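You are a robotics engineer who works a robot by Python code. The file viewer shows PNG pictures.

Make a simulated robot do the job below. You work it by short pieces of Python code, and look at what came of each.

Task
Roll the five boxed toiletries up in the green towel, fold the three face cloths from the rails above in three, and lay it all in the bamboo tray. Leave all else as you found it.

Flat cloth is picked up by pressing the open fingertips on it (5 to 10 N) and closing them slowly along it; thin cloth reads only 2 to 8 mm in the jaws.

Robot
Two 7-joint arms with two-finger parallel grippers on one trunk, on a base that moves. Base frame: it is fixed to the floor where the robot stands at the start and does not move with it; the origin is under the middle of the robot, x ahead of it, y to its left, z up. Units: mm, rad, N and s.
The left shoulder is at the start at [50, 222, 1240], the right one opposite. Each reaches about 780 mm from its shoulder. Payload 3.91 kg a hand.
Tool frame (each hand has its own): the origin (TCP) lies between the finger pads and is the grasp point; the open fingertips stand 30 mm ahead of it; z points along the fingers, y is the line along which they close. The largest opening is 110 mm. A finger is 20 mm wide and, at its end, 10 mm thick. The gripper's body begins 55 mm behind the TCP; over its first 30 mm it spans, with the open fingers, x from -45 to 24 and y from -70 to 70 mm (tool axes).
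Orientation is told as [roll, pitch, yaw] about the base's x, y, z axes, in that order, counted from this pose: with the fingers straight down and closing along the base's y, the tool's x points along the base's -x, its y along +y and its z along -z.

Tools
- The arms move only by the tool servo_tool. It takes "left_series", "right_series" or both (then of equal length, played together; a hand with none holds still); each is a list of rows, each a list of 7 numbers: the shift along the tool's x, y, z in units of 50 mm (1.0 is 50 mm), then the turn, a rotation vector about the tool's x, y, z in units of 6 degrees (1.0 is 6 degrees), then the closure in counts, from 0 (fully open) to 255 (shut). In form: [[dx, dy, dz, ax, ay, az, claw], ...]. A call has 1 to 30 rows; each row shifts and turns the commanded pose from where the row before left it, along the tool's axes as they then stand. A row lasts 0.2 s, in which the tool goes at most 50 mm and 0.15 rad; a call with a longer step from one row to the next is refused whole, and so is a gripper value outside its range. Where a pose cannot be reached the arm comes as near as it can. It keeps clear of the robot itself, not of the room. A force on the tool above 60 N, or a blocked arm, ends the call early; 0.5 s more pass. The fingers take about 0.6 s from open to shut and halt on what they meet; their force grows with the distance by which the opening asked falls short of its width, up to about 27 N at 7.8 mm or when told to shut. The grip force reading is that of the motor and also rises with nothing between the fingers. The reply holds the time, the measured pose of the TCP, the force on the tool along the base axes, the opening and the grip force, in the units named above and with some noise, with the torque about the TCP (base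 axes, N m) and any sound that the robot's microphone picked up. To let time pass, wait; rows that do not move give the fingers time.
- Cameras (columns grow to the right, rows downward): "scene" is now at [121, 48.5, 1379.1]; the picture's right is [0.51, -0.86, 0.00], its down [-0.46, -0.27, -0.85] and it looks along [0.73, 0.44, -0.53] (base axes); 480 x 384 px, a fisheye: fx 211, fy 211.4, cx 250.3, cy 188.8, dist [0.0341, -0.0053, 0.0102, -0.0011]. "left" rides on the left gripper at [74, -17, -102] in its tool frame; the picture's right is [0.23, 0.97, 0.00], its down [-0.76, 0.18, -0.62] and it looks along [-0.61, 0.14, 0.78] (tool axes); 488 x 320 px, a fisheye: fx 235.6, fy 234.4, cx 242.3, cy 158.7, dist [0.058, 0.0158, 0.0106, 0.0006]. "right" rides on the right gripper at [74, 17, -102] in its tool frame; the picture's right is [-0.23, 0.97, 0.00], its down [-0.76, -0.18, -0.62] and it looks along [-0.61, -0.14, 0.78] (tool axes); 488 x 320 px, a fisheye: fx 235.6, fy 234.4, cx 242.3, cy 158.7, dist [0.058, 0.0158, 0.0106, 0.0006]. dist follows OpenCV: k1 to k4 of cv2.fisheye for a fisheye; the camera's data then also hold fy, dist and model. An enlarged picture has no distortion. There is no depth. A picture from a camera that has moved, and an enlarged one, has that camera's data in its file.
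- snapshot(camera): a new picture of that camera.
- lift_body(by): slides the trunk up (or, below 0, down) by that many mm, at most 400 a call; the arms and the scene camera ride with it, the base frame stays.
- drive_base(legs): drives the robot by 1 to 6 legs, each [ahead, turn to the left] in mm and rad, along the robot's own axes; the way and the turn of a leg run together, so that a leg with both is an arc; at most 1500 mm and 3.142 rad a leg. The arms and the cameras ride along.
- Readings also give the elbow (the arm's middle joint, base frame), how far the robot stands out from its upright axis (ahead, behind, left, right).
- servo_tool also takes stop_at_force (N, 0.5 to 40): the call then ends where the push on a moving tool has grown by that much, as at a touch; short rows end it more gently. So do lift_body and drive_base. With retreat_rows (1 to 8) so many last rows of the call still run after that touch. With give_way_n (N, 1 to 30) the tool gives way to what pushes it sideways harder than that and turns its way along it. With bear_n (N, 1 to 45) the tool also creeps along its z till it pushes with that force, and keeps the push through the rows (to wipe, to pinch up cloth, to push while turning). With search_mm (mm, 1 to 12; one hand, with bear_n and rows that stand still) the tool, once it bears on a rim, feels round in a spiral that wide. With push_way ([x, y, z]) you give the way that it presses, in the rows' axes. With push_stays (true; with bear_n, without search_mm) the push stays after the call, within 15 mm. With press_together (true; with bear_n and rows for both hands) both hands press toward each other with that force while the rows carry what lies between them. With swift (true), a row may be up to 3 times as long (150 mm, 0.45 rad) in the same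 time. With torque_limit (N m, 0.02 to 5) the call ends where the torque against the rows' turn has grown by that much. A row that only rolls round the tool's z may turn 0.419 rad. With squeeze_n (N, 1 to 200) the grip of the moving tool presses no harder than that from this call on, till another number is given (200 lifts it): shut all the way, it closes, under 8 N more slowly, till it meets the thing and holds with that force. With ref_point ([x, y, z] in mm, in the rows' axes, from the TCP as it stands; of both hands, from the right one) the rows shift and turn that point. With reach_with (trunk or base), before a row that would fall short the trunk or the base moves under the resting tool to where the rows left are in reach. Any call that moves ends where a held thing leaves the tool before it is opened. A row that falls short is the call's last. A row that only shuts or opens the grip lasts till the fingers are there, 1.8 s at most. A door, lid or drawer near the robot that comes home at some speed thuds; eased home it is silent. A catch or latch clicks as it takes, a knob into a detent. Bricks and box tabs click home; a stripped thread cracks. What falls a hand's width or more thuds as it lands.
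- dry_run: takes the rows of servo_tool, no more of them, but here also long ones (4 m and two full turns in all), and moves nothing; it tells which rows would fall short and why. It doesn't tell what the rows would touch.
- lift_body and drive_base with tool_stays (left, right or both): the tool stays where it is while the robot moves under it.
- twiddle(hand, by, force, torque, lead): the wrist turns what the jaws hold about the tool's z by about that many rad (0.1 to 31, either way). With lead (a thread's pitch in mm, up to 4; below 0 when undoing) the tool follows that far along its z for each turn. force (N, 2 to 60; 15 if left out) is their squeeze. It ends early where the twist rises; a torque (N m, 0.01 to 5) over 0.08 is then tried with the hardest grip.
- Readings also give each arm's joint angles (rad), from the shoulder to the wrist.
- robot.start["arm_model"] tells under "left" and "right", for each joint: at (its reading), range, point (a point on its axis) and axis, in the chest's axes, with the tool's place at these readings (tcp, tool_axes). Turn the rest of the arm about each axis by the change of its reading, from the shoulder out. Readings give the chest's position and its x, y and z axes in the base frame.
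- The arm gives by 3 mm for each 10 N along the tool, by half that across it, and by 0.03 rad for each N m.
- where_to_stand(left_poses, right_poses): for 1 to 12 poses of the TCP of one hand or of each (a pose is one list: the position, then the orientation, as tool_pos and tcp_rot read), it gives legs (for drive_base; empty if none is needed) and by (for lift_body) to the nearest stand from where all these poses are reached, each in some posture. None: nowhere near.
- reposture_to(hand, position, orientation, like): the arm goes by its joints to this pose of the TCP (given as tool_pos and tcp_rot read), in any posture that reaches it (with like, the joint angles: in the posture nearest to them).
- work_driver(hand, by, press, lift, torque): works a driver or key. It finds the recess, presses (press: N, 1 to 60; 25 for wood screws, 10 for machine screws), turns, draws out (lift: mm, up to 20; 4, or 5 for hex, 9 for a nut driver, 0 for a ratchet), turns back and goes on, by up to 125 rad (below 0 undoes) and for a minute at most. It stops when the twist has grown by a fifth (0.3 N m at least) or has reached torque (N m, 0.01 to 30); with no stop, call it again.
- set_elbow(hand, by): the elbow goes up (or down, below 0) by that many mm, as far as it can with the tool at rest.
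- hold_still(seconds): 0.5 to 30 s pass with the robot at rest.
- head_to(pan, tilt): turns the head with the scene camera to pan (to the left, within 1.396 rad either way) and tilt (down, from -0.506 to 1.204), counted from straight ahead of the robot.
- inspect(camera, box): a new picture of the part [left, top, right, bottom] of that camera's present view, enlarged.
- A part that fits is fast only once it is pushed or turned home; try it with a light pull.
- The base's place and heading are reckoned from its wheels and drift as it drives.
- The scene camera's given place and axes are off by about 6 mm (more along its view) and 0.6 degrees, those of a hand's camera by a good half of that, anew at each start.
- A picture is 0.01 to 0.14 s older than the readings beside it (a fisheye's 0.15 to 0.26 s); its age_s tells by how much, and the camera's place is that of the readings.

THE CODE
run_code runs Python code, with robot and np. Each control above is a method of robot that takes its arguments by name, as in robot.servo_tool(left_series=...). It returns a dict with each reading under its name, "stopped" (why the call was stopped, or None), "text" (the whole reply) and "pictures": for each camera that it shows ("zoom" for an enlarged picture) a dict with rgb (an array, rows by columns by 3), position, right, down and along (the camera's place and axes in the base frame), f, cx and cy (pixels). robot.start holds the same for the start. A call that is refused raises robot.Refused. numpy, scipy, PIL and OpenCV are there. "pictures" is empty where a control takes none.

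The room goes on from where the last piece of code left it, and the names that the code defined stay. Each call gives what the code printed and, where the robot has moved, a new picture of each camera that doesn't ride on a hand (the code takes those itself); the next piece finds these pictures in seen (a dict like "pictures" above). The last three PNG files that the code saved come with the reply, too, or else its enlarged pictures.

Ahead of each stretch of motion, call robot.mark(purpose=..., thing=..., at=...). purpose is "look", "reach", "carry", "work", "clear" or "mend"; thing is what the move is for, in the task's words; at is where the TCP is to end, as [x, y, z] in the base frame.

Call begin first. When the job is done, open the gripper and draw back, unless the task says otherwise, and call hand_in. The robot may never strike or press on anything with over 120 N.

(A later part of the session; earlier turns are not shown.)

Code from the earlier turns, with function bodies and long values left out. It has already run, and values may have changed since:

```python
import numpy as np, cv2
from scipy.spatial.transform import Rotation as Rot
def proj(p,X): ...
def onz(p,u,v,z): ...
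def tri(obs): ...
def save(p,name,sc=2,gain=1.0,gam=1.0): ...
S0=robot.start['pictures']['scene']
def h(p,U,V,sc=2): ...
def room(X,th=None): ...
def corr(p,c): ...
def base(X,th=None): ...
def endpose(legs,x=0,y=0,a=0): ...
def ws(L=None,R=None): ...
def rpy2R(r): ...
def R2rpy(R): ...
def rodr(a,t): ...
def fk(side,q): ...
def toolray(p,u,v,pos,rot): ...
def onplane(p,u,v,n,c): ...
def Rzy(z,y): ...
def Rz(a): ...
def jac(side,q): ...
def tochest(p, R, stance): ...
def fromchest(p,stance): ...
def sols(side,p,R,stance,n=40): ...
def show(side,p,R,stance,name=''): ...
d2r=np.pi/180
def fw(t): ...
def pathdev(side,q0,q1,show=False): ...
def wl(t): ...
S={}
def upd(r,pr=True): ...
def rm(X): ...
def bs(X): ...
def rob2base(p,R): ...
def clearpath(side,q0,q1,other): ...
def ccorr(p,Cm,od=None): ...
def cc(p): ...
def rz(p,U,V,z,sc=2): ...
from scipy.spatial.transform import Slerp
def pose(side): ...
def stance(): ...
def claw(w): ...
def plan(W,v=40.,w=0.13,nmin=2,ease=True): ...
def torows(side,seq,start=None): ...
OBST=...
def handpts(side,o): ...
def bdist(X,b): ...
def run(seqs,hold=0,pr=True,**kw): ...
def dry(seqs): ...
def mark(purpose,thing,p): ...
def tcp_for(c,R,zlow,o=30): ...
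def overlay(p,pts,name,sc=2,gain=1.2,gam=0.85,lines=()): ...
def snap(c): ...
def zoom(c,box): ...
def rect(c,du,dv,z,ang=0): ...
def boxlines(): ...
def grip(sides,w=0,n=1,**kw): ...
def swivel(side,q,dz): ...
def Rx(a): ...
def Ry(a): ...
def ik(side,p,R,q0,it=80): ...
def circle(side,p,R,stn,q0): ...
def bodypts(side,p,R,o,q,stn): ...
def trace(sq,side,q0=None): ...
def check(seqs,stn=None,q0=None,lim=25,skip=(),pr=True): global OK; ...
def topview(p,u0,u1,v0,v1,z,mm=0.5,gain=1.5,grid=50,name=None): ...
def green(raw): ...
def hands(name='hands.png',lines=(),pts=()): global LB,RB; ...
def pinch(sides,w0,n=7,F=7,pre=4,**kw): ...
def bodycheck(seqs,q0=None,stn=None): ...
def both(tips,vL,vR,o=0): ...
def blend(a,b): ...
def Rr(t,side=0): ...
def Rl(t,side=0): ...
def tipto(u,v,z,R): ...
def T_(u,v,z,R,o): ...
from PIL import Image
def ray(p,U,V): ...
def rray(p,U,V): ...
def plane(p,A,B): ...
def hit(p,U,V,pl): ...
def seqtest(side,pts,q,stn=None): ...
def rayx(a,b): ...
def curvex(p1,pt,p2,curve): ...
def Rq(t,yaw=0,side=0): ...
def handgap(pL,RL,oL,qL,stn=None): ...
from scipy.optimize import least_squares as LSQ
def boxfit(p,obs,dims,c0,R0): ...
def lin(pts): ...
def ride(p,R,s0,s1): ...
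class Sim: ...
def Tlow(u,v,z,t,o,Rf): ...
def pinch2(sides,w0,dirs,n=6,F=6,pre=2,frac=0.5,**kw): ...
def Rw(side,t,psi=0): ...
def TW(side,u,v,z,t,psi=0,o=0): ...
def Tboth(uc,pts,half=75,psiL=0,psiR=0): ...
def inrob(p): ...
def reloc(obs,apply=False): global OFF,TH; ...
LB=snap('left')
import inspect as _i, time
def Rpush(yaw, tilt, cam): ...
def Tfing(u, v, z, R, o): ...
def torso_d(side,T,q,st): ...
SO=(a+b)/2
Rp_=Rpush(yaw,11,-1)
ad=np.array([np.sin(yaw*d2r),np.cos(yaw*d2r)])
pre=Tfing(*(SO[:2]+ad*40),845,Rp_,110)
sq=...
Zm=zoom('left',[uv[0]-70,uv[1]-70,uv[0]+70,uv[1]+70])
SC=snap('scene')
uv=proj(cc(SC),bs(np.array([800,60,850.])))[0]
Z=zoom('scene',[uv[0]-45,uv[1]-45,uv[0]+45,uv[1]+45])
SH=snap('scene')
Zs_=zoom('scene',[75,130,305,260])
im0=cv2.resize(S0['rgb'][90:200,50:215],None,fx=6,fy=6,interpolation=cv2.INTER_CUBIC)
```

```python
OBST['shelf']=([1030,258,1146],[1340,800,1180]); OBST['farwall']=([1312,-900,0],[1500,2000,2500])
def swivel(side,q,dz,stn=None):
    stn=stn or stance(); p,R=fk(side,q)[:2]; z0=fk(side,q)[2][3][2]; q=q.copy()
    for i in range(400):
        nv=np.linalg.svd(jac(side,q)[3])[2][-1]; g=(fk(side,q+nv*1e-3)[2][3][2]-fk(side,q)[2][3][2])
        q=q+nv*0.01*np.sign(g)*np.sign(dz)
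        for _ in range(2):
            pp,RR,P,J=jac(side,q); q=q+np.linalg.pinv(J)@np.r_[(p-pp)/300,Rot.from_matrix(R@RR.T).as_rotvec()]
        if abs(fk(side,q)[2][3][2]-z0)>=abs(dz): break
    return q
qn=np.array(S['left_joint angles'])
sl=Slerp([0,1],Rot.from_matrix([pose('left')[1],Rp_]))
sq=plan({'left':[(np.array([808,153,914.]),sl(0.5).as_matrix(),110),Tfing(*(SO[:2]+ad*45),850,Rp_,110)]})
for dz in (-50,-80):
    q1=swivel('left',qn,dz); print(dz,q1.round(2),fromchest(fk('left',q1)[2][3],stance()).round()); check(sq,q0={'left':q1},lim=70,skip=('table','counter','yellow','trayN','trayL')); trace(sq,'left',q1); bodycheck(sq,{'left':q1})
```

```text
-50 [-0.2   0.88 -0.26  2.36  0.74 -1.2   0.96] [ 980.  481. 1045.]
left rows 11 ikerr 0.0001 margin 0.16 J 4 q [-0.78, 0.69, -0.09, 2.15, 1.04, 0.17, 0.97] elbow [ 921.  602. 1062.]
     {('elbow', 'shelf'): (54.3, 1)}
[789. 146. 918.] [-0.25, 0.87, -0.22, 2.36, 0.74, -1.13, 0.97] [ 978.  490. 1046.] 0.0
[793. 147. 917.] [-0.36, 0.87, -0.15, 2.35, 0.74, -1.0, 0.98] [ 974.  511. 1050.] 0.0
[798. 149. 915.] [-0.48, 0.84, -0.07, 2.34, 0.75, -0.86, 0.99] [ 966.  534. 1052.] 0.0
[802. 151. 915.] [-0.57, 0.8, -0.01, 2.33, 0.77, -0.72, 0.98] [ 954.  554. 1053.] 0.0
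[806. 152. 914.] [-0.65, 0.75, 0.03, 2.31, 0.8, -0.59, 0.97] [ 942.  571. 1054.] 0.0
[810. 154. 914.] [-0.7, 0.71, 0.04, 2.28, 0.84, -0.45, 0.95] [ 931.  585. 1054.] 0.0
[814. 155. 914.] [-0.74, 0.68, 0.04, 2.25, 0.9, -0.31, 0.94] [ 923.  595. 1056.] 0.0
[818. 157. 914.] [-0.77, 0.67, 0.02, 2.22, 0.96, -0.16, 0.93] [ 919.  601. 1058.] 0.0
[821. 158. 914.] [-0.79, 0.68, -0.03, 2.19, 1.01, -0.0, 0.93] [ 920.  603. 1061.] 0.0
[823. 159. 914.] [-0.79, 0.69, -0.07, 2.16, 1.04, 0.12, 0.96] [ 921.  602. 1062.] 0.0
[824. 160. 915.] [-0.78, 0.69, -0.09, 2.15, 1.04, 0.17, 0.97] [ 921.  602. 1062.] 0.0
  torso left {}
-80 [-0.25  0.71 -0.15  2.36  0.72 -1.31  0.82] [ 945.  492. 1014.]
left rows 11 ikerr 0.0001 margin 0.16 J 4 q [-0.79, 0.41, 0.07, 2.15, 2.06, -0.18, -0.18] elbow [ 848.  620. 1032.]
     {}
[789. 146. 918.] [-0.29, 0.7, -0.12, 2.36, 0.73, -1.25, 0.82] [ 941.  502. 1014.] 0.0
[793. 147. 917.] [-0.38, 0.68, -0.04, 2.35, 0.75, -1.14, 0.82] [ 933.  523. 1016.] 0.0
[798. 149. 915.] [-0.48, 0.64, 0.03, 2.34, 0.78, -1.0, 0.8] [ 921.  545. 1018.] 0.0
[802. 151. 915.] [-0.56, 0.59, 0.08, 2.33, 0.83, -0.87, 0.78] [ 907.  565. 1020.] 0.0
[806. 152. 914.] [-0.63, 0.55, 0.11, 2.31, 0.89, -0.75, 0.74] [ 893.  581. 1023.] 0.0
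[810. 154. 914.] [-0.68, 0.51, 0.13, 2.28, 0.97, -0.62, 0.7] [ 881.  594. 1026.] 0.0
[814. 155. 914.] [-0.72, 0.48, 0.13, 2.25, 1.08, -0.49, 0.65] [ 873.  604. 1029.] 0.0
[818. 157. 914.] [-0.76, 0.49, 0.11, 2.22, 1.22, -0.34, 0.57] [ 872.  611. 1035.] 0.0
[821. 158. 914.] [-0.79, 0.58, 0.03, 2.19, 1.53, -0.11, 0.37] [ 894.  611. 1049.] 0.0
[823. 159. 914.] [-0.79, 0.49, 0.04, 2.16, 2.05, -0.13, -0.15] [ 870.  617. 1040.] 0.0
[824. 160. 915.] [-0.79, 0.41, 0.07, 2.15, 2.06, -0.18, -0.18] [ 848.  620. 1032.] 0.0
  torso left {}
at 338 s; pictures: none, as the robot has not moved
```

```python
tg=sq['left'][-1]; mark('mend','soap in the rolled towel',tg[0])
r=upd(robot.set_elbow(hand='left',by=-75)); 
if not r['stopped']:
    sq=plan({'left':[(np.array([808,153,914.]),sl(0.5).as_matrix(),110),tg]}); check(sq,lim=70,skip=('table','counter','yellow','trayN','trayL'))
    if OK:
        r=run(sq,hold=1)
        r=upd(robot.head_to(pan=0.15,tilt=0.7),False); time.sleep(0.3); hands()
        uv=proj(cc(LB),bs(np.array([800,90,850.])))[0]; print(uv); Zm=zoom('left',[uv[0]-70,uv[1]-70,uv[0]+70,uv[1]+70]); overlay(Zm,[],'z.png',sc=2,gain=2.5,gam=0.6)
```

```text
t=339.3 stopped=None base=[157.4, 651.1, -0.782] chest z=1239.3
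left: p=[786.39 145.49 918.3 ] z=[-0.27, -0.45, -0.85] y=[0.86, 0.28, -0.42] F=[1.5  1.76 0.  ] open=109.9 gf=0.0 elbow=[ 961.  486. 1028.]
     q=[-0.23, 0.79, -0.19, 2.36, 0.74, -1.26, 0.88]
right: p=[432.59   8.44 967.6 ] z=[0.11, -0.66, -0.74] y=[-0.12, 0.73, -0.67] F=[ 1.8   0.81 -2.2 ] open=48.3 gf=0.0 elbow=[247. 312. 953.]
     q=[0.02, 0.3, -0.39, 2.33, -0.04, -1.57, -1.08]
  | stops so far: 2
left rows 11 ikerr 0.0001 margin 0.16 J 4 q [-0.76, 0.81, -0.17, 2.15, 1.3, 0.28, 0.77] elbow [ 948.  588. 1075.]
     {('elbow', 'shelf'): (51.5, 10)}
t=342.6 stopped=None base=[157.4, 651.1, -0.782] chest z=1239.3
left: p=[824.82 159.14 914.  ] z=[-0.17, -0.97, -0.19] y=[0.03, 0.18, -0.98] F=[ 1.1  -0.17 -0.8 ] open=109.9 gf=0.0 elbow=[ 950.  585. 1076.]
     q=[-0.76, 0.81, -0.18, 2.14, 1.29, 0.3, 0.78]
right: p=[432.67   8.38 967.4 ] z=[0.11, -0.66, -0.74] y=[-0.12, 0.73, -0.67] F=[ 1.87  0.39 -2.4 ] open=48.3 gf=0.1 elbow=[247. 312. 953.]
     q=[0.02, 0.3, -0.39, 2.33, -0.04, -1.57, -1.08]
  | left joints allow a turn about the tool's z of: [6.109, -2.269] | stops so far: 2
   err {'left': [0.4, -0.6, -0.6]}
[303.38  93.38]
at 344 s; pictures: scene, hands.png, z.png
```

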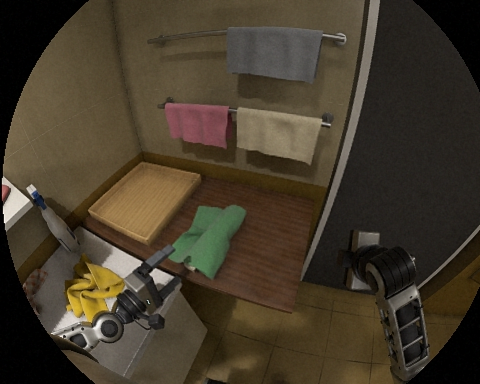

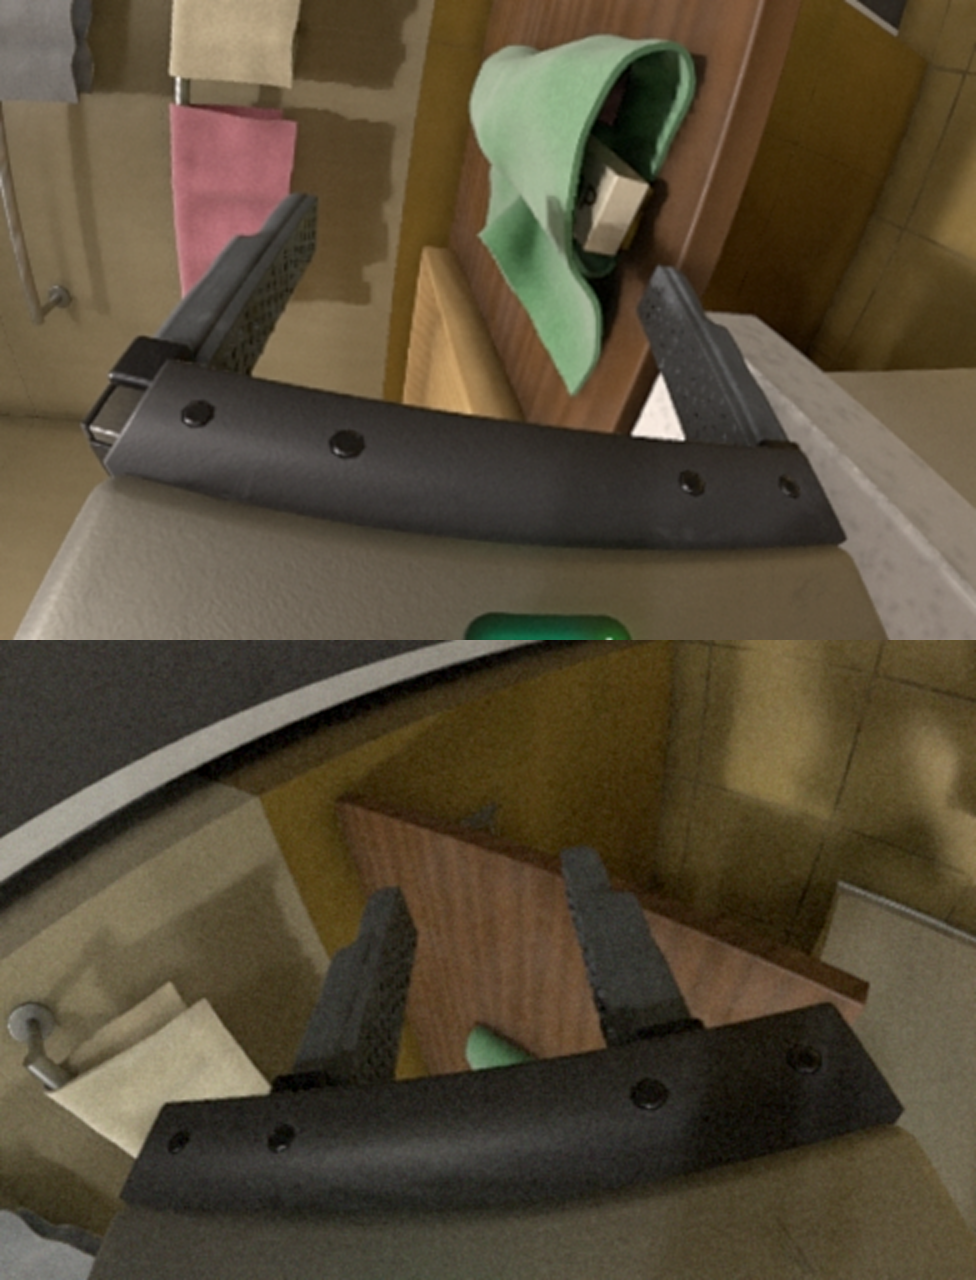

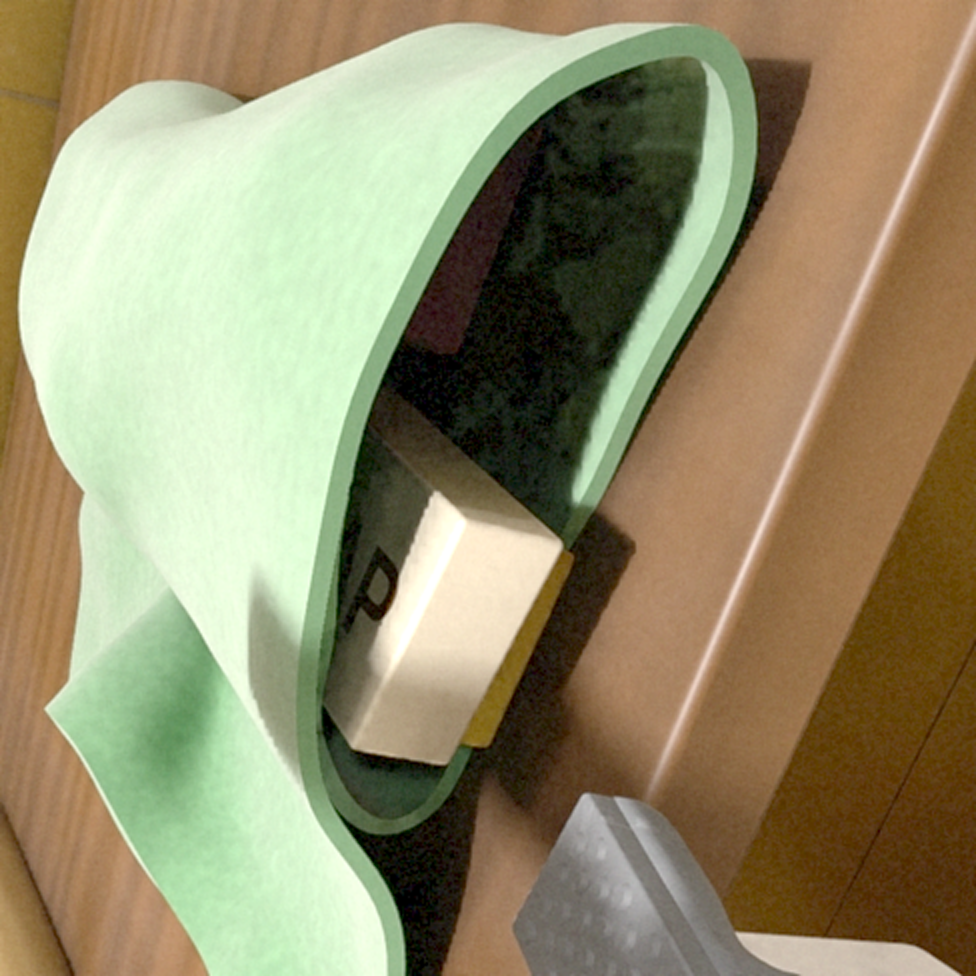

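```python
Zn=Zm
acc=np.mean([zoom('left',[uv[0]-22,uv[1]-62,uv[0]+48,uv[1]+8])['rgb'].astype(float) for i in range(8)],0); Zi=zoom('left',[uv[0]-22,uv[1]-62,uv[0]+48,uv[1]+8])
Image.fromarray(cv2.resize((np.clip(acc/255*9,0,1)**0.6*255).astype(np.uint8),None,fx=2,fy=2,interpolation=cv2.INTER_CUBIC)).save('z.png')
print(rm(Zn['position']))
cs_=[(467,514),(564,543),(445,764),(352,748)]
rs=[rray(Zn,*c) for c in cs_]
def f(x):
    c=x[:3]; R=Rot.from_rotvec(x[3:6]).as_matrix(); o=[]
    for (a,d),(du,dz) in zip(rs,((-17,6.1),(-17,-6.1),(17,-6.1),(17,6.1))):
        e=c+R@np.array([du,0,dz])-a; o+=list(e-(e@d)*d)
    return np.r_[o,x[3]*3,x[4]*3]
r_=LSQ(f,[810,100,850,0,0,-.2]); print(r_.x.round(2),np.abs(r_.fun).max())
print('comb bottom corners',rz(Zn,573,553,834),rz(Zn,489,745,834), rz(Zn,573,553,836),rz(Zn,489,745,836))
print('soap bottom',[ (z,rz(Zn,564,543,z).round(1),rz(Zn,445,764,z).round(1)) for z in (842,845,848)])
print('cap corner',[(z,rz(Zn,457,353,z).round(1),rz(Zn,540,140,z).round(1)) for z in (834,849)])
print('floor edge',[rz(Zn,U,V,832).round() for U,V in((700,310),(610,490),(470,760))])
print('roof',[(lambda o,d:(o+d*(100-o[1])/d[1]).round())(*rray(Zn,U,V)) for U,V in((500,150),(400,340),(345,500),(322,680))])
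```

```text
[768.1  267.25 949.5 ]
[805.14 120.52 860.15   0.18   0.    -0.34] 0.5497939299418403
comb bottom corners [795.22  99.12 834.  ] [824.78  95.51 834.  ] [794.74 102.04 836.  ] [823.79  98.49 836.  ]
soap bottom [(842, array([792.7, 108.2, 842. ]), array([827.4,  98.4, 842. ])), (845, array([792. , 112.6, 845. ]), array([825.7, 103.1, 845. ])), (848, array([791.3, 117. , 848. ]), array([824.1, 107.9, 848. ]))]
cap corner [(834, array([775.6,  50.7, 834. ]), array([745.8,  56.4, 834. ])), (849, array([774.6,  78.8, 849. ]), array([748.7,  83.8, 849. ]))]
floor edge [array([764., 104., 832.]), array([786.,  99., 832.]), array([830.,  89., 832.])]
roof [array([752., 100., 862.]), array([774., 100., 868.]), array([793., 100., 870.]), array([817., 100., 866.])]
at 344 s; pictures: z.png
```

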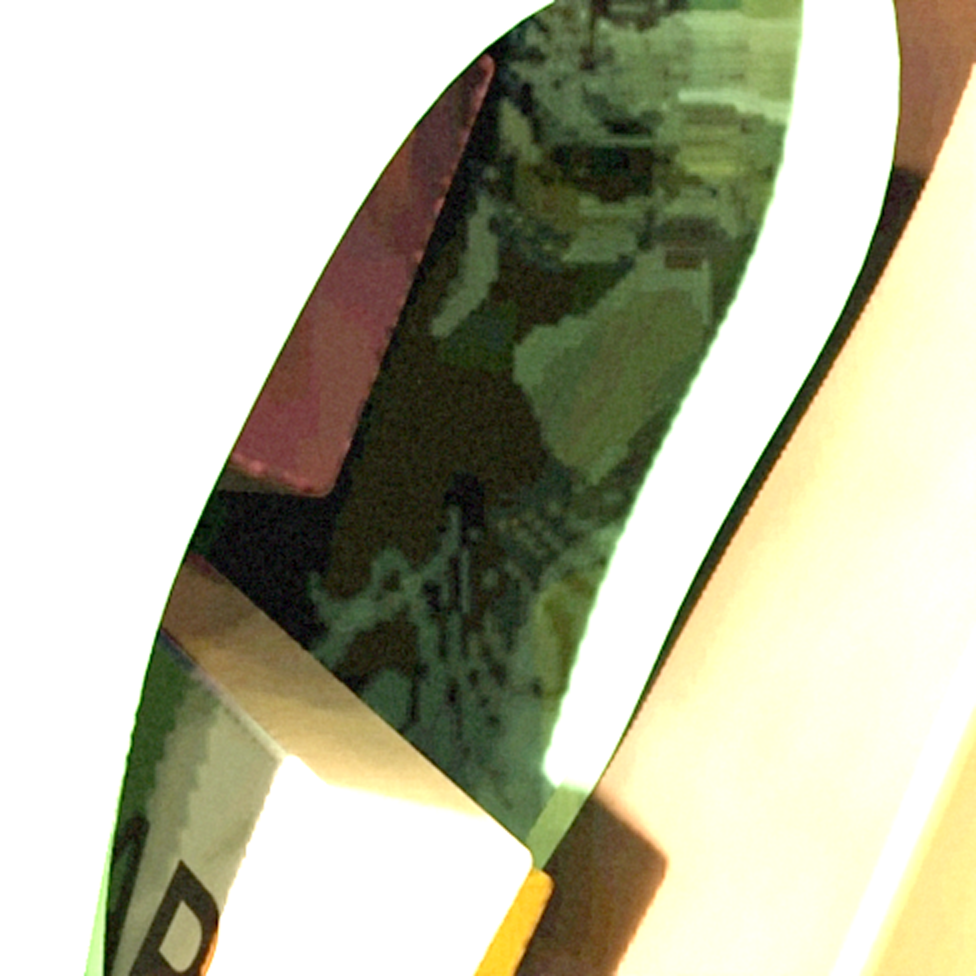

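```python
ad8=np.array([np.sin(8*d2r),np.cos(8*d2r)]); c0=np.array([810.,97.])
def FP(s,z): return Tfing(*(c0+ad8*s),z,Rp_,110)
sq=plan({'left':[FP(22,846)]},v=25); check(sq,pr=False); 
mark('mend','soap and comb in the rolled towel',FP(-25,845.5)[0])
sq2={'left':[FP(s,845.5) for s in (14,7,0,-7,-14,-20,-25)]}
sq['left']+=sq2['left']; check(sq)
r=run(sq,hold=1,stop_at_force=8,squeeze_n=200); time.sleep(0.3); hands()
uv=proj(cc(LB),bs(np.array([800,80,850.])))[0]; Zm=zoom('left',[uv[0]-80,uv[1]-90,uv[0]+80,uv[1]+70]); overlay(Zm,[],'z.png',sc=2,gain=2.5,gam=0.6)
SC=snap('scene'); uv=proj(cc(SC),bs(np.array([810,-30,850.])))[0]; Z=zoom('scene',[uv[0]-50,uv[1]-50,uv[0]+50,uv[1]+50]); overlay(Z,[],'z2.png',sc=2,gain=1.8)
```

```text
left rows 10 ikerr 0.0001 margin 0.38 J 4 q [-0.52, 0.32, -0.01, 2.05, 1.23, -0.23, 0.58] elbow [831. 560. 983.]
     {('tip', 'table'): (10.6, 9), ('tip', 'counter'): (15.7, 0), ('fing', 'counter'): (13.2, 2), ('car', 'counter'): (22.3, 3), ('fing', 'table'): (11.4, 5)}
t=347.6 stopped=None base=[157.4, 651.1, -0.782] chest z=1239.3
left: p=[809.64  90.04 909.9 ] z=[-0.17, -0.97, -0.19] y=[0.03, 0.19, -0.98] F=[ 1.38  2.46 -2.4 ] open=109.9 gf=0.1 elbow=[834. 559. 985.]
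     q=[-0.52, 0.32, -0.01, 2.05, 1.21, -0.22, 0.61]
right: p=[432.59   8.44 967.4 ] z=[0.11, -0.66, -0.74] y=[-0.12, 0.73, -0.67] F=[ 1.81  0.31 -2.6 ] open=48.3 gf=0.1 elbow=[247. 312. 953.]
     q=[0.02, 0.3, -0.39, 2.33, -0.04, -1.57, -1.08]
  | left joints allow a turn about the tool's z of: [6.283, -1.396] | stops so far: 2
   err {'left': [-0.0, 0.1, -0.2]}
at 348 s; pictures: scene, hands.png, z.png, z2.png
```

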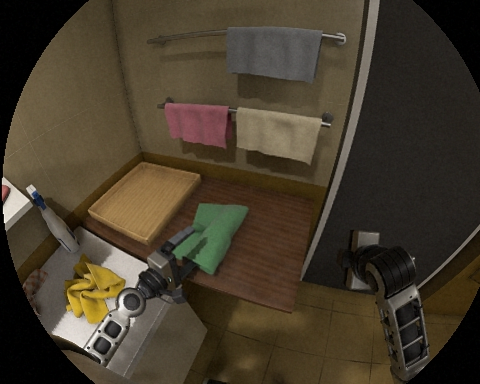

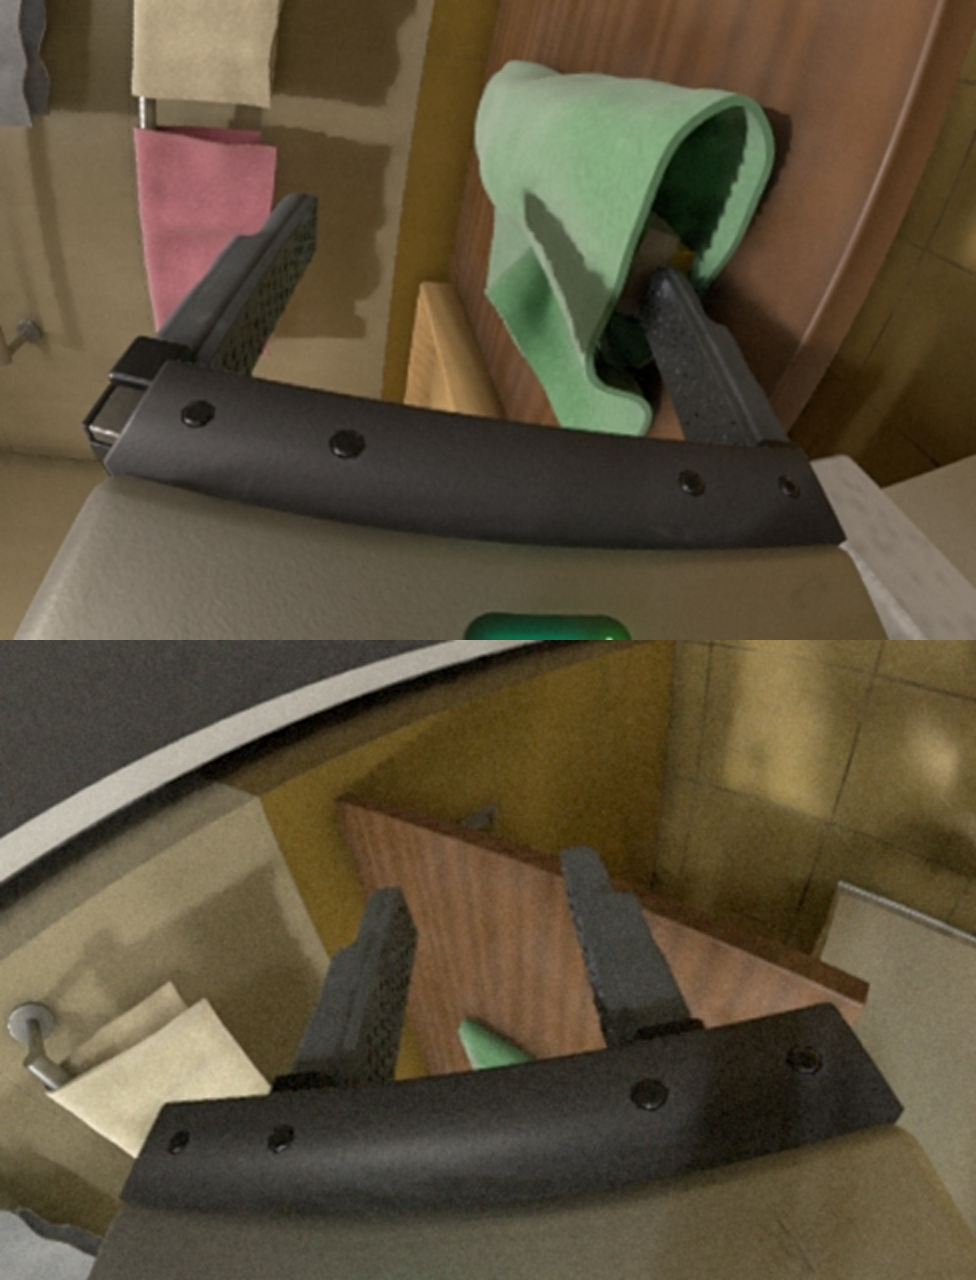

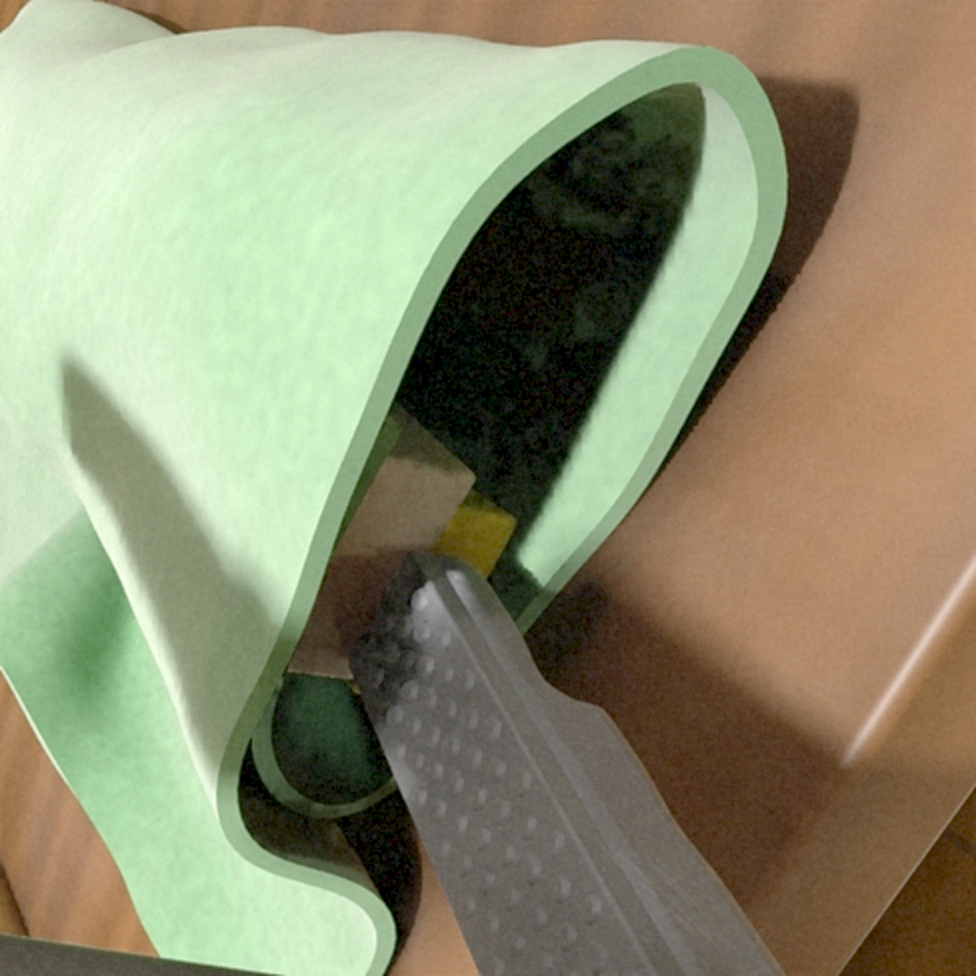

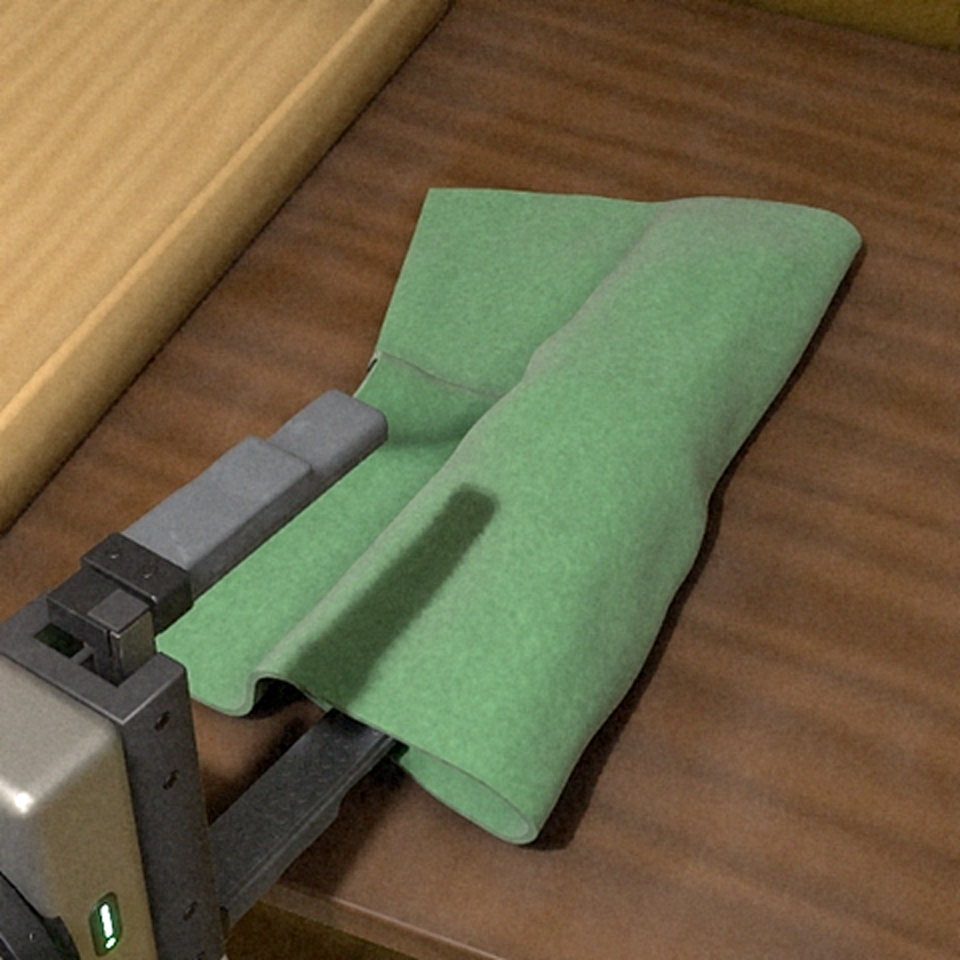

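```python
print('floor edge',[rz(Zm,U,V,832).round() for U,V in((745,300),(690,410),(630,510),(560,590),(530,628))])
print('comb corner',rz(Zm,516,519,834),'soap',rz(Zm,475,480,845.5),rz(Zm,358,680,845.5))
print('scene: mouth',[rz(Z,U,V,z).round() for U,V,z in((410,770,832),(470,815,832),(535,840,845),(240,713,832),(158,640,832),(428,188,832),(640,204,833),(860,240,845),(378,352,832))])
topview(Z,700,950,-230,140,845,mm=0.5,name='tv.png',gain=1.8); topview(SC,700,950,-230,140,845,mm=0.5,name=None);
```

```text
floor edge [array([759.,  91., 832.]), array([772.,  91., 832.]), array([784.,  90., 832.]), array([797.,  85., 832.]), array([804.,  83., 832.])]
comb corner [791.81  75.12 834.  ] soap [786.33  78.43 845.5 ] [819.16  71.85 845.5 ]
scene: mouth [array([794.,  81., 832.]), array([769.,  88., 832.]), array([743.,  94., 845.]), array([854.,  82., 832.]), array([895.,  68., 832.]), array([ 917., -150.,  832.]), array([ 829., -170.,  833.]), array([ 732., -169.,  845.]), array([891., -64., 832.])]
at 348 s; pictures: tv.png
```

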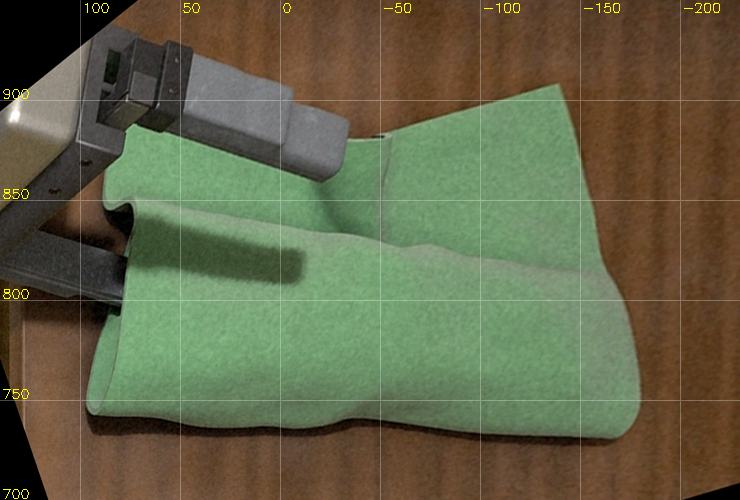

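```python
pR0,RR0=pose('right'); zt=np.array([0.55,-0.3,-0.78]); zt/=np.linalg.norm(zt)
ax=np.cross(RR0[:,2],zt); Rh=Rot.from_rotvec(ax/np.linalg.norm(ax)*np.arccos(RR0[:,2]@zt)).as_matrix()@RR0; print(Rh.round(2))
corn=min((Rh@np.array([x,y,0]) for x in(-10,10) for y in(-10,10)),key=lambda a:a[2]); print(corn)
tipc=np.array([754,77,835.5])-corn
sq=plan({'right':[T_(*(tipc+[-45,0,65]),Rh,0),T_(*(tipc+[-3,0,30]),Rh,0)]}); qq=check(sq); bodycheck(sq)
sq2={'right':lin([sq['right'][-1],T_(*(tipc+[0,0,-1.5]),Rh,0)])}; q2=check(sq2,q0=qq)['right']
def gap2(TL,qL,TR,qR,stn=None):
    stn=stn or stance(); A=bodypts('left',*TL,qL,stn); B=bodypts('right',*TR,qR,stn)
    return min((round(np.linalg.norm(a[1]-b[1])-a[2]-b[2]),a[0],b[0]) for a in A for b in B)
qLn=np.array(S['left_joint angles'])
print([gap2(FP(s,846),qLn,sq2['right'][-1],q2) for s in(-25,-45,-58)], gap2(FP(-25,846),qLn,sq['right'][-1],qq['right'])); dry(sq)
```

```text
[[-0.81 -0.2   0.55]
 [-0.42  0.86 -0.3 ]
 [-0.41 -0.47 -0.78]]
[-10.14   4.38  -8.83]
right rows 10 ikerr 0.0001 margin 0.16 J 2 q [0.17, -0.24, -0.76, 1.65, 0.03, -1.27, -0.99] elbow [418. 301. 960.]
     {}
  torso right {'fore': (-25, 5), 'elbow': (-55, 8)}
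right rows 2 ikerr 0.0 margin 0.16 J 2 q [0.15, -0.23, -0.76, 1.56, 0.03, -1.16, -1.0] elbow [414. 305. 958.]
     {('tip', 'table'): (4.0, 1), ('fing', 'table'): (21.6, 1)}
[(23, 'tip', 'tip'), (22, 'cam', 'box'), (10, 'cam', 'box')] (38, 'cam', 'bar')
dry: every row is in reach
at 348 s; pictures: scene
```

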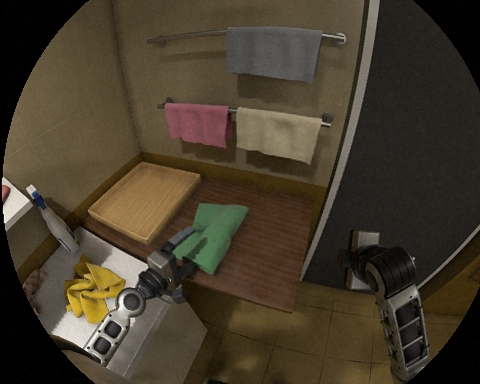

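```python
zt=np.array([0.64,-0.22,-0.735]); zt/=np.linalg.norm(zt)
ax=np.cross(RR0[:,2],zt); Rh=Rot.from_rotvec(ax/np.linalg.norm(ax)*np.arccos(RR0[:,2]@zt)).as_matrix()@RR0
corn=min((Rh@np.array([x,y,0]) for x in(-10,10) for y in(-10,10)),key=lambda a:a[2]); tipc=np.array([753,76,835.5])-corn; print(corn,tipc)
sq=plan({'right':[T_(*(tipc+[-45,0,65]),Rh,0),T_(*(tipc+[-2,0,36]),Rh,0)]}); qq=check(sq)
dn={'right':[T_(*(tipc+[0,0,h_]),Rh,0) for h_ in (28,20,13,7,3,0,-2)]}; q2=check(dn,q0=qq)['right']
gs=[gap2(FP(s,846),qLn,dn['right'][-1],q2) for s in(-25,-45,-58)]; print(gs, min(gap2(FP(-25,846),qLn,T,q2) for T in sq['right']))
t_=robot.dry_run(right_series=torows('right',sq['right']+dn['right']))['text']; print(t_)
if min(gs)[0]>=15 and 'every row' in t_:
    mark('mend','green towel, to hold it',dn['right'][-2][0]); r=run(sq,hold=1); time.sleep(0.3); hands()
    Z=zoom('scene',[uv[0]-55,uv[1]-35,uv[0]+45,uv[1]+65]); overlay(Z,[],'z2.png',sc=2,gain=1.8)
```

```text
[-9.61  4.01 -9.57] [762.61  71.99 845.07]
right rows 10 ikerr 0.0001 margin 0.18 J 4 q [0.17, -0.21, -0.69, 1.67, 0.21, -1.24, -1.1] elbow [408. 297. 958.]
     {}
right rows 7 ikerr 0.0001 margin 0.19 J 2 q [0.15, -0.2, -0.7, 1.57, 0.22, -1.12, -1.13] elbow [403. 302. 956.]
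     {('tip', 'table'): (3.5, 6), ('fing', 'table'): (20.1, 6)}
[(25, 'tip', 'tip'), (26, 'tip', 'tip'), (27, 'cam', 'box')] (45, 'tip', 'tip')
every row is in reach
t=350.5 stopped=None base=[157.4, 651.1, -0.782] chest z=1238.5
left: p=[809.88  89.5  910.1 ] z=[-0.17, -0.97, -0.19] y=[0.03, 0.19, -0.98] F=[ 1.09  2.05 -2.7 ] open=109.9 gf=0.1 elbow=[833. 559. 983.]
     q=[-0.52, 0.32, -0.0, 2.05, 1.2, -0.23, 0.62]
right: p=[741.98  78.78 903.4 ] z=[0.64, -0.22, -0.74] y=[-0.23, 0.86, -0.45] F=[-2.31 -0.32  0.  ] open=0.0 gf=21.0 elbow=[376. 251. 962.]
     q=[0.32, -0.07, -0.87, 1.67, 0.32, -1.19, -0.88]
  | right joints allow a turn about the tool's z of: [0.0, -4.538] | stops so far: 2
   err {'right': [0.6, 0.2, 0.3]}
at 351 s; pictures: scene, hands.png, z2.png
```

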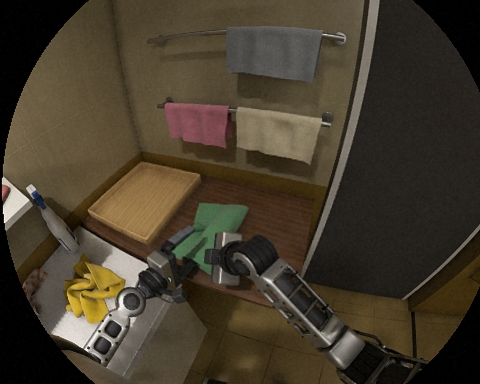

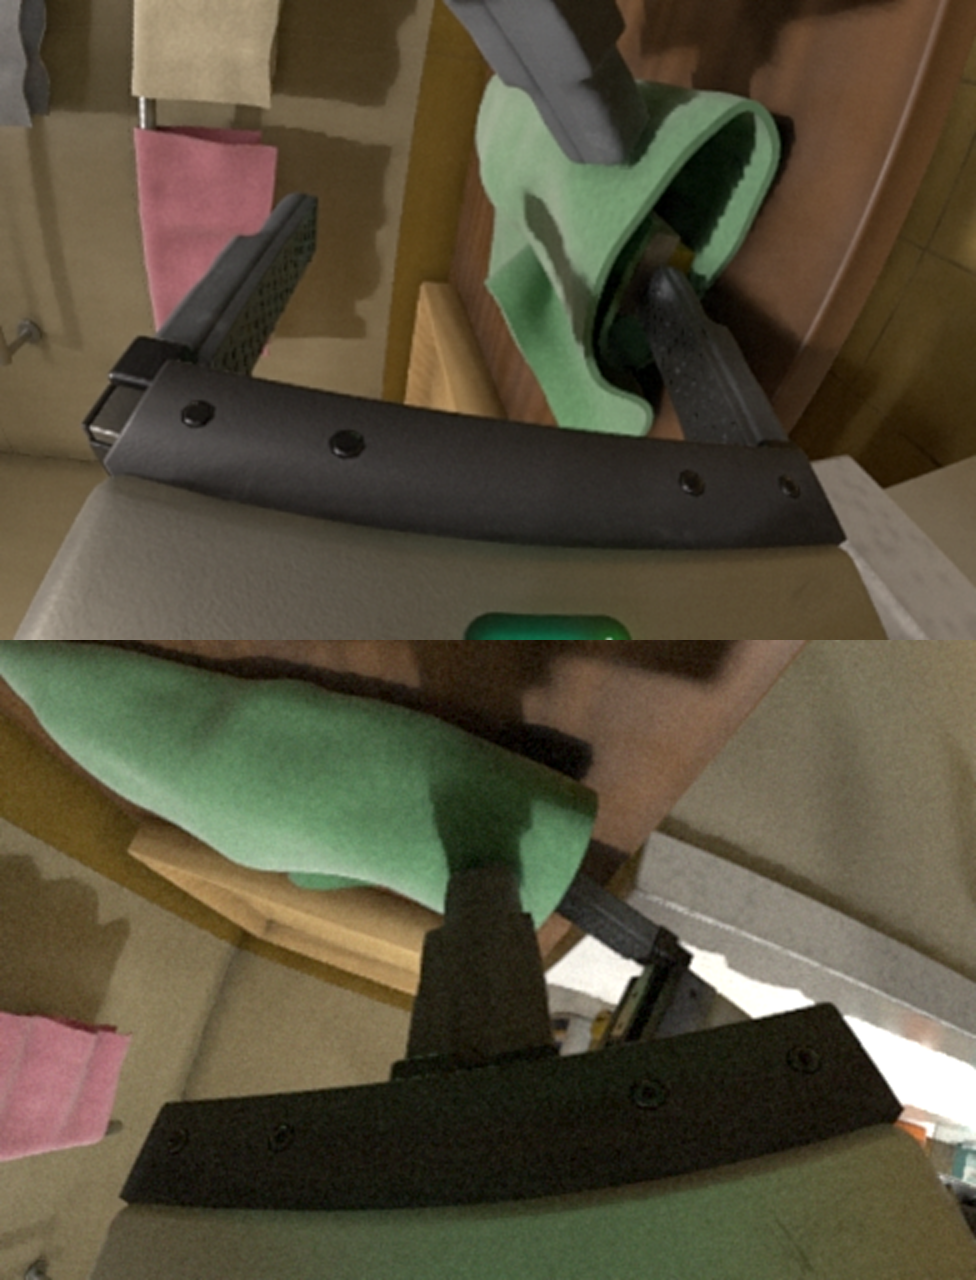

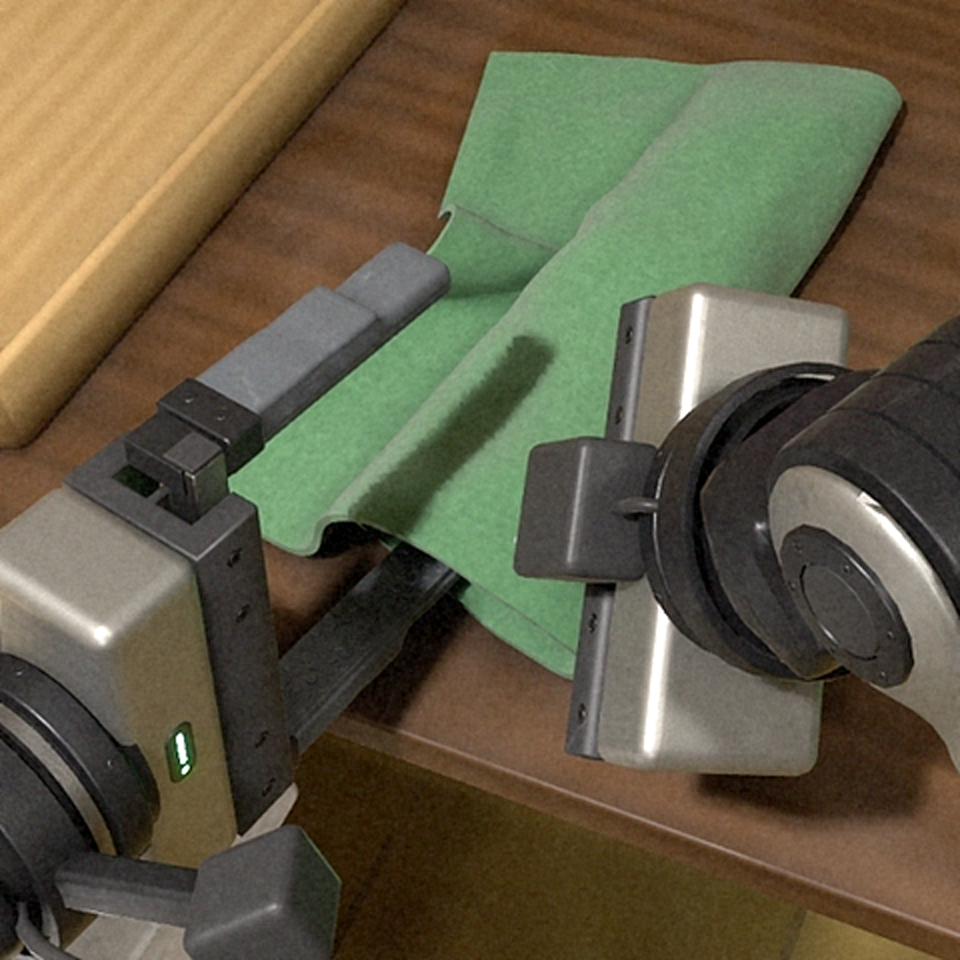

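```python
dn={'right':[T_(*(tipc+[du,0,h_]),Rh,0) for du,h_ in ((-4,30),(-6,22),(-7,14),(-7,8),(-7,4),(-7,1),(-7,-1))]}
mark('mend','green towel, to hold it',dn['right'][-1][0]); r=run(dn,hold=2,stop_at_force=6); time.sleep(0.3); hands()
uv2=proj(cc(LB),bs(np.array([800,80,850.])))[0]; Zm=zoom('left',[uv2[0]-80,uv2[1]-90,uv2[0]+80,uv2[1]+70]); overlay(Zm,[],'z.png',sc=2,gain=2.5,gam=0.6)
```

```text
t=353.1 stopped=None base=[157.4, 651.1, -0.782] chest z=1238.5
left: p=[809.74  89.48 910.1 ] z=[-0.17, -0.97, -0.19] y=[0.03, 0.19, -0.98] F=[ 1.23  2.07 -2.6 ] open=109.9 gf=0.1 elbow=[833. 559. 983.]
     q=[-0.52, 0.32, -0.01, 2.05, 1.21, -0.23, 0.62]
right: p=[736.1   77.93 866.3 ] z=[0.64, -0.22, -0.73] y=[-0.22, 0.86, -0.45] F=[-0.12  0.7   2.5 ] open=0.0 gf=21.3 elbow=[364. 258. 958.]
     q=[0.29, -0.04, -0.88, 1.59, 0.33, -1.07, -0.92]
  | right joints allow a turn about the tool's z of: [0.0, -4.538] | stops so far: 2
   err {'right': [-0.3, -0.7, 0.2]}
at 355 s; pictures: scene, hands.png, z.png
```

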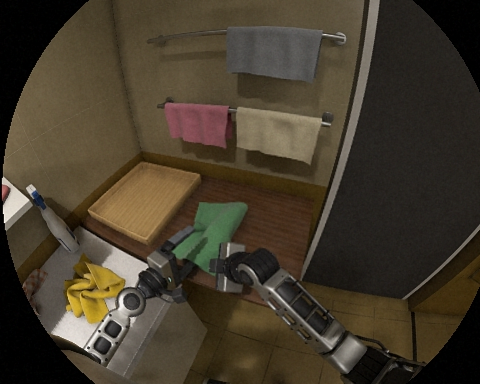

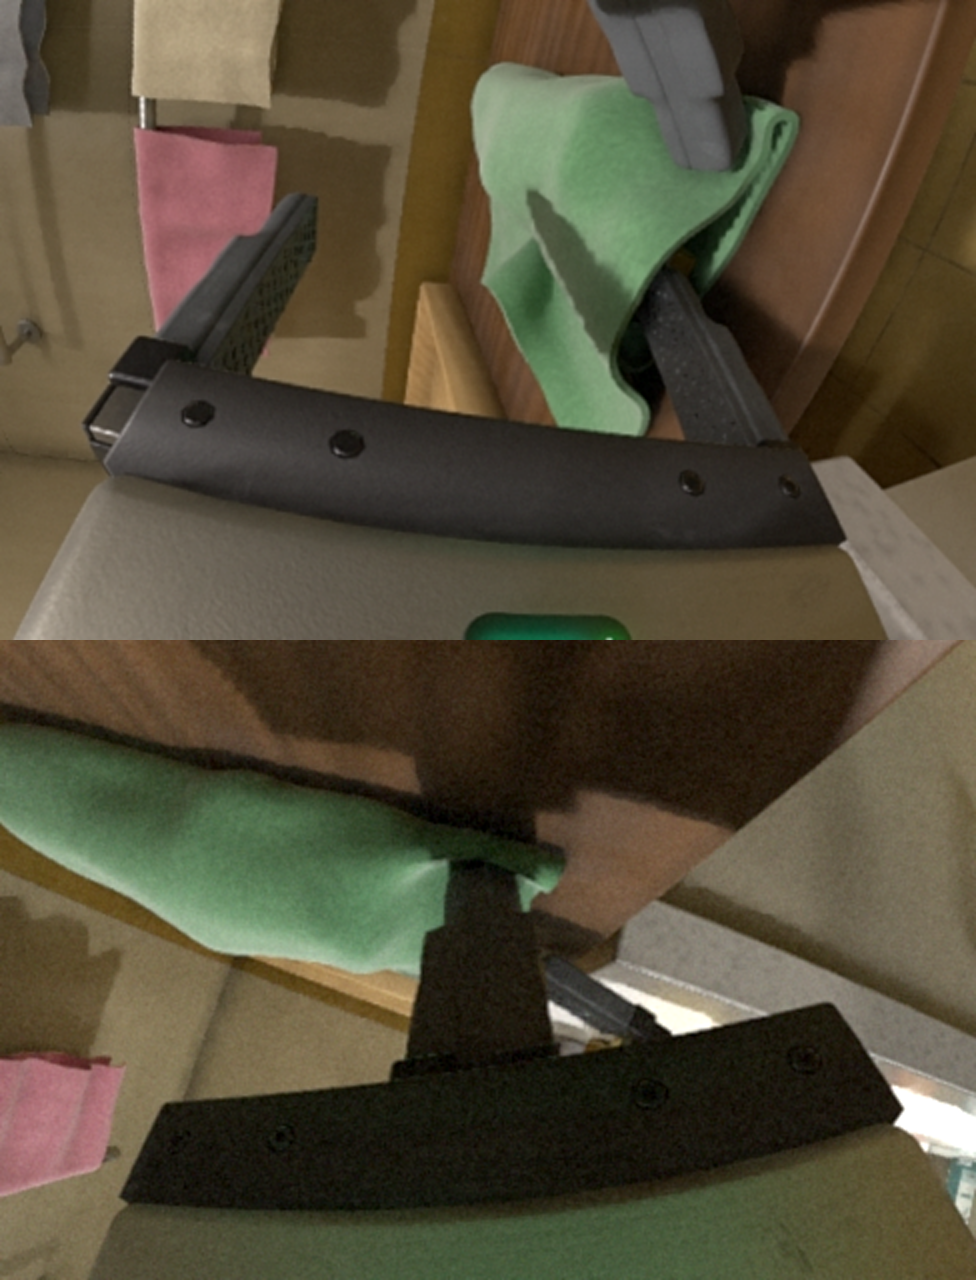

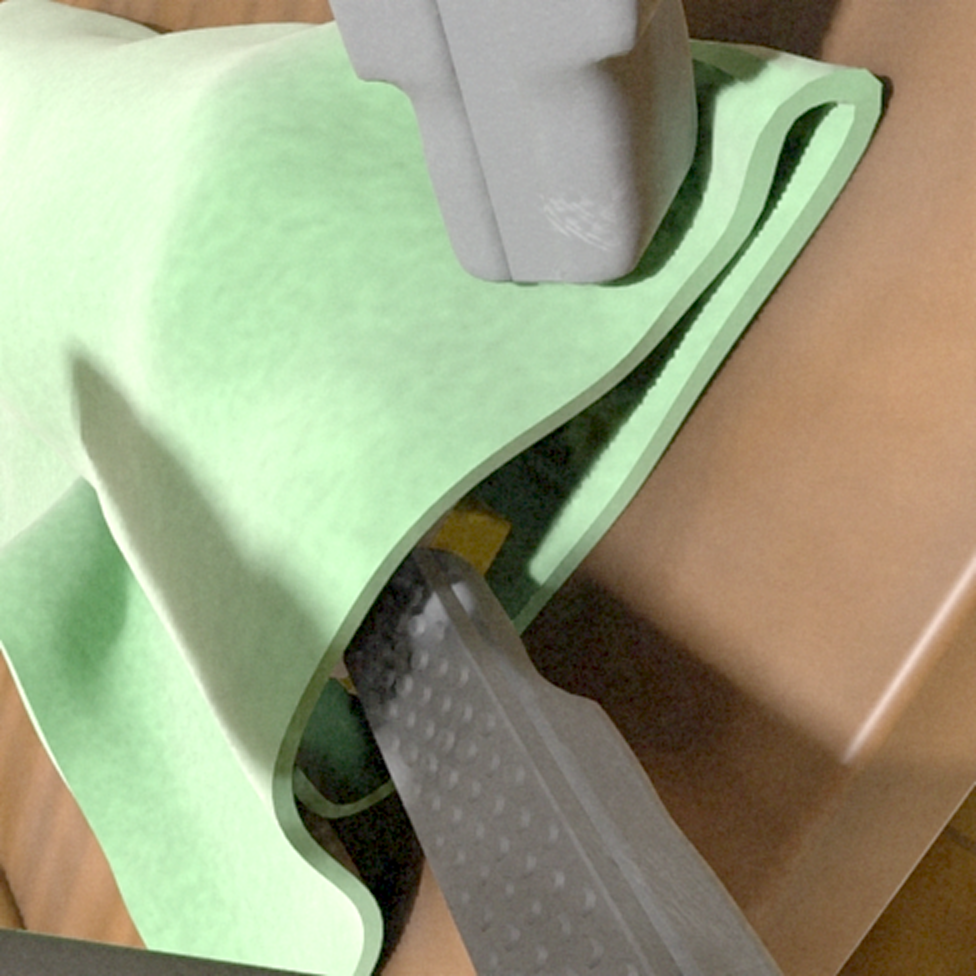

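```python
TR=T_(*(tipc+[-7,0,-2.5]),Rh,0)
sq={'left':[FP(s,845.5) for s in (-25,-29,-34,-39,-44,-48,-51)],'right':[TR]*7}
mark('mend','soap and comb in the rolled towel',sq['left'][-1][0]); r=run(sq,hold=2); time.sleep(0.3); hands()
uv2=proj(cc(LB),bs(np.array([800,70,850.])))[0]; Zm=zoom('left',[uv2[0]-80,uv2[1]-90,uv2[0]+80,uv2[1]+70]); overlay(Zm,[],'z.png',sc=2,gain=2.5,gam=0.6)
Z=zoom('scene',[uv[0]-50,uv[1]-50,uv[0]+50,uv[1]+50]); overlay(Z,[],'z2.png',sc=2,gain=1.8)
```

```text
t=356.6 stopped=None base=[157.4, 651.1, -0.782] chest z=1238.5
left: p=[806.49  64.91 911.1 ] z=[-0.17, -0.97, -0.19] y=[0.04, 0.19, -0.98] F=[ 0.54  2.31 -2.8 ] open=109.9 gf=0.0 elbow=[817. 536. 968.]
     q=[-0.43, 0.25, -0.0, 2.01, 1.12, -0.29, 0.65]
right: p=[736.66  78.89 865.6 ] z=[0.64, -0.22, -0.74] y=[-0.23, 0.86, -0.46] F=[-1.1   0.17  4.3 ] open=0.0 gf=21.3 elbow=[365. 257. 958.]
     q=[0.29, -0.04, -0.88, 1.59, 0.33, -1.07, -0.92]
  | left joints allow a turn about the tool's z of: [6.283, -1.047] | right joints allow a turn about the tool's z of: [0.0, -4.538] | stops so far: 2
   err {'left': [0.5, 0.7, 1.0], 'right': [0.3, 0.3, 1.0]}
at 358 s; pictures: scene, hands.png, z.png, z2.png
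```

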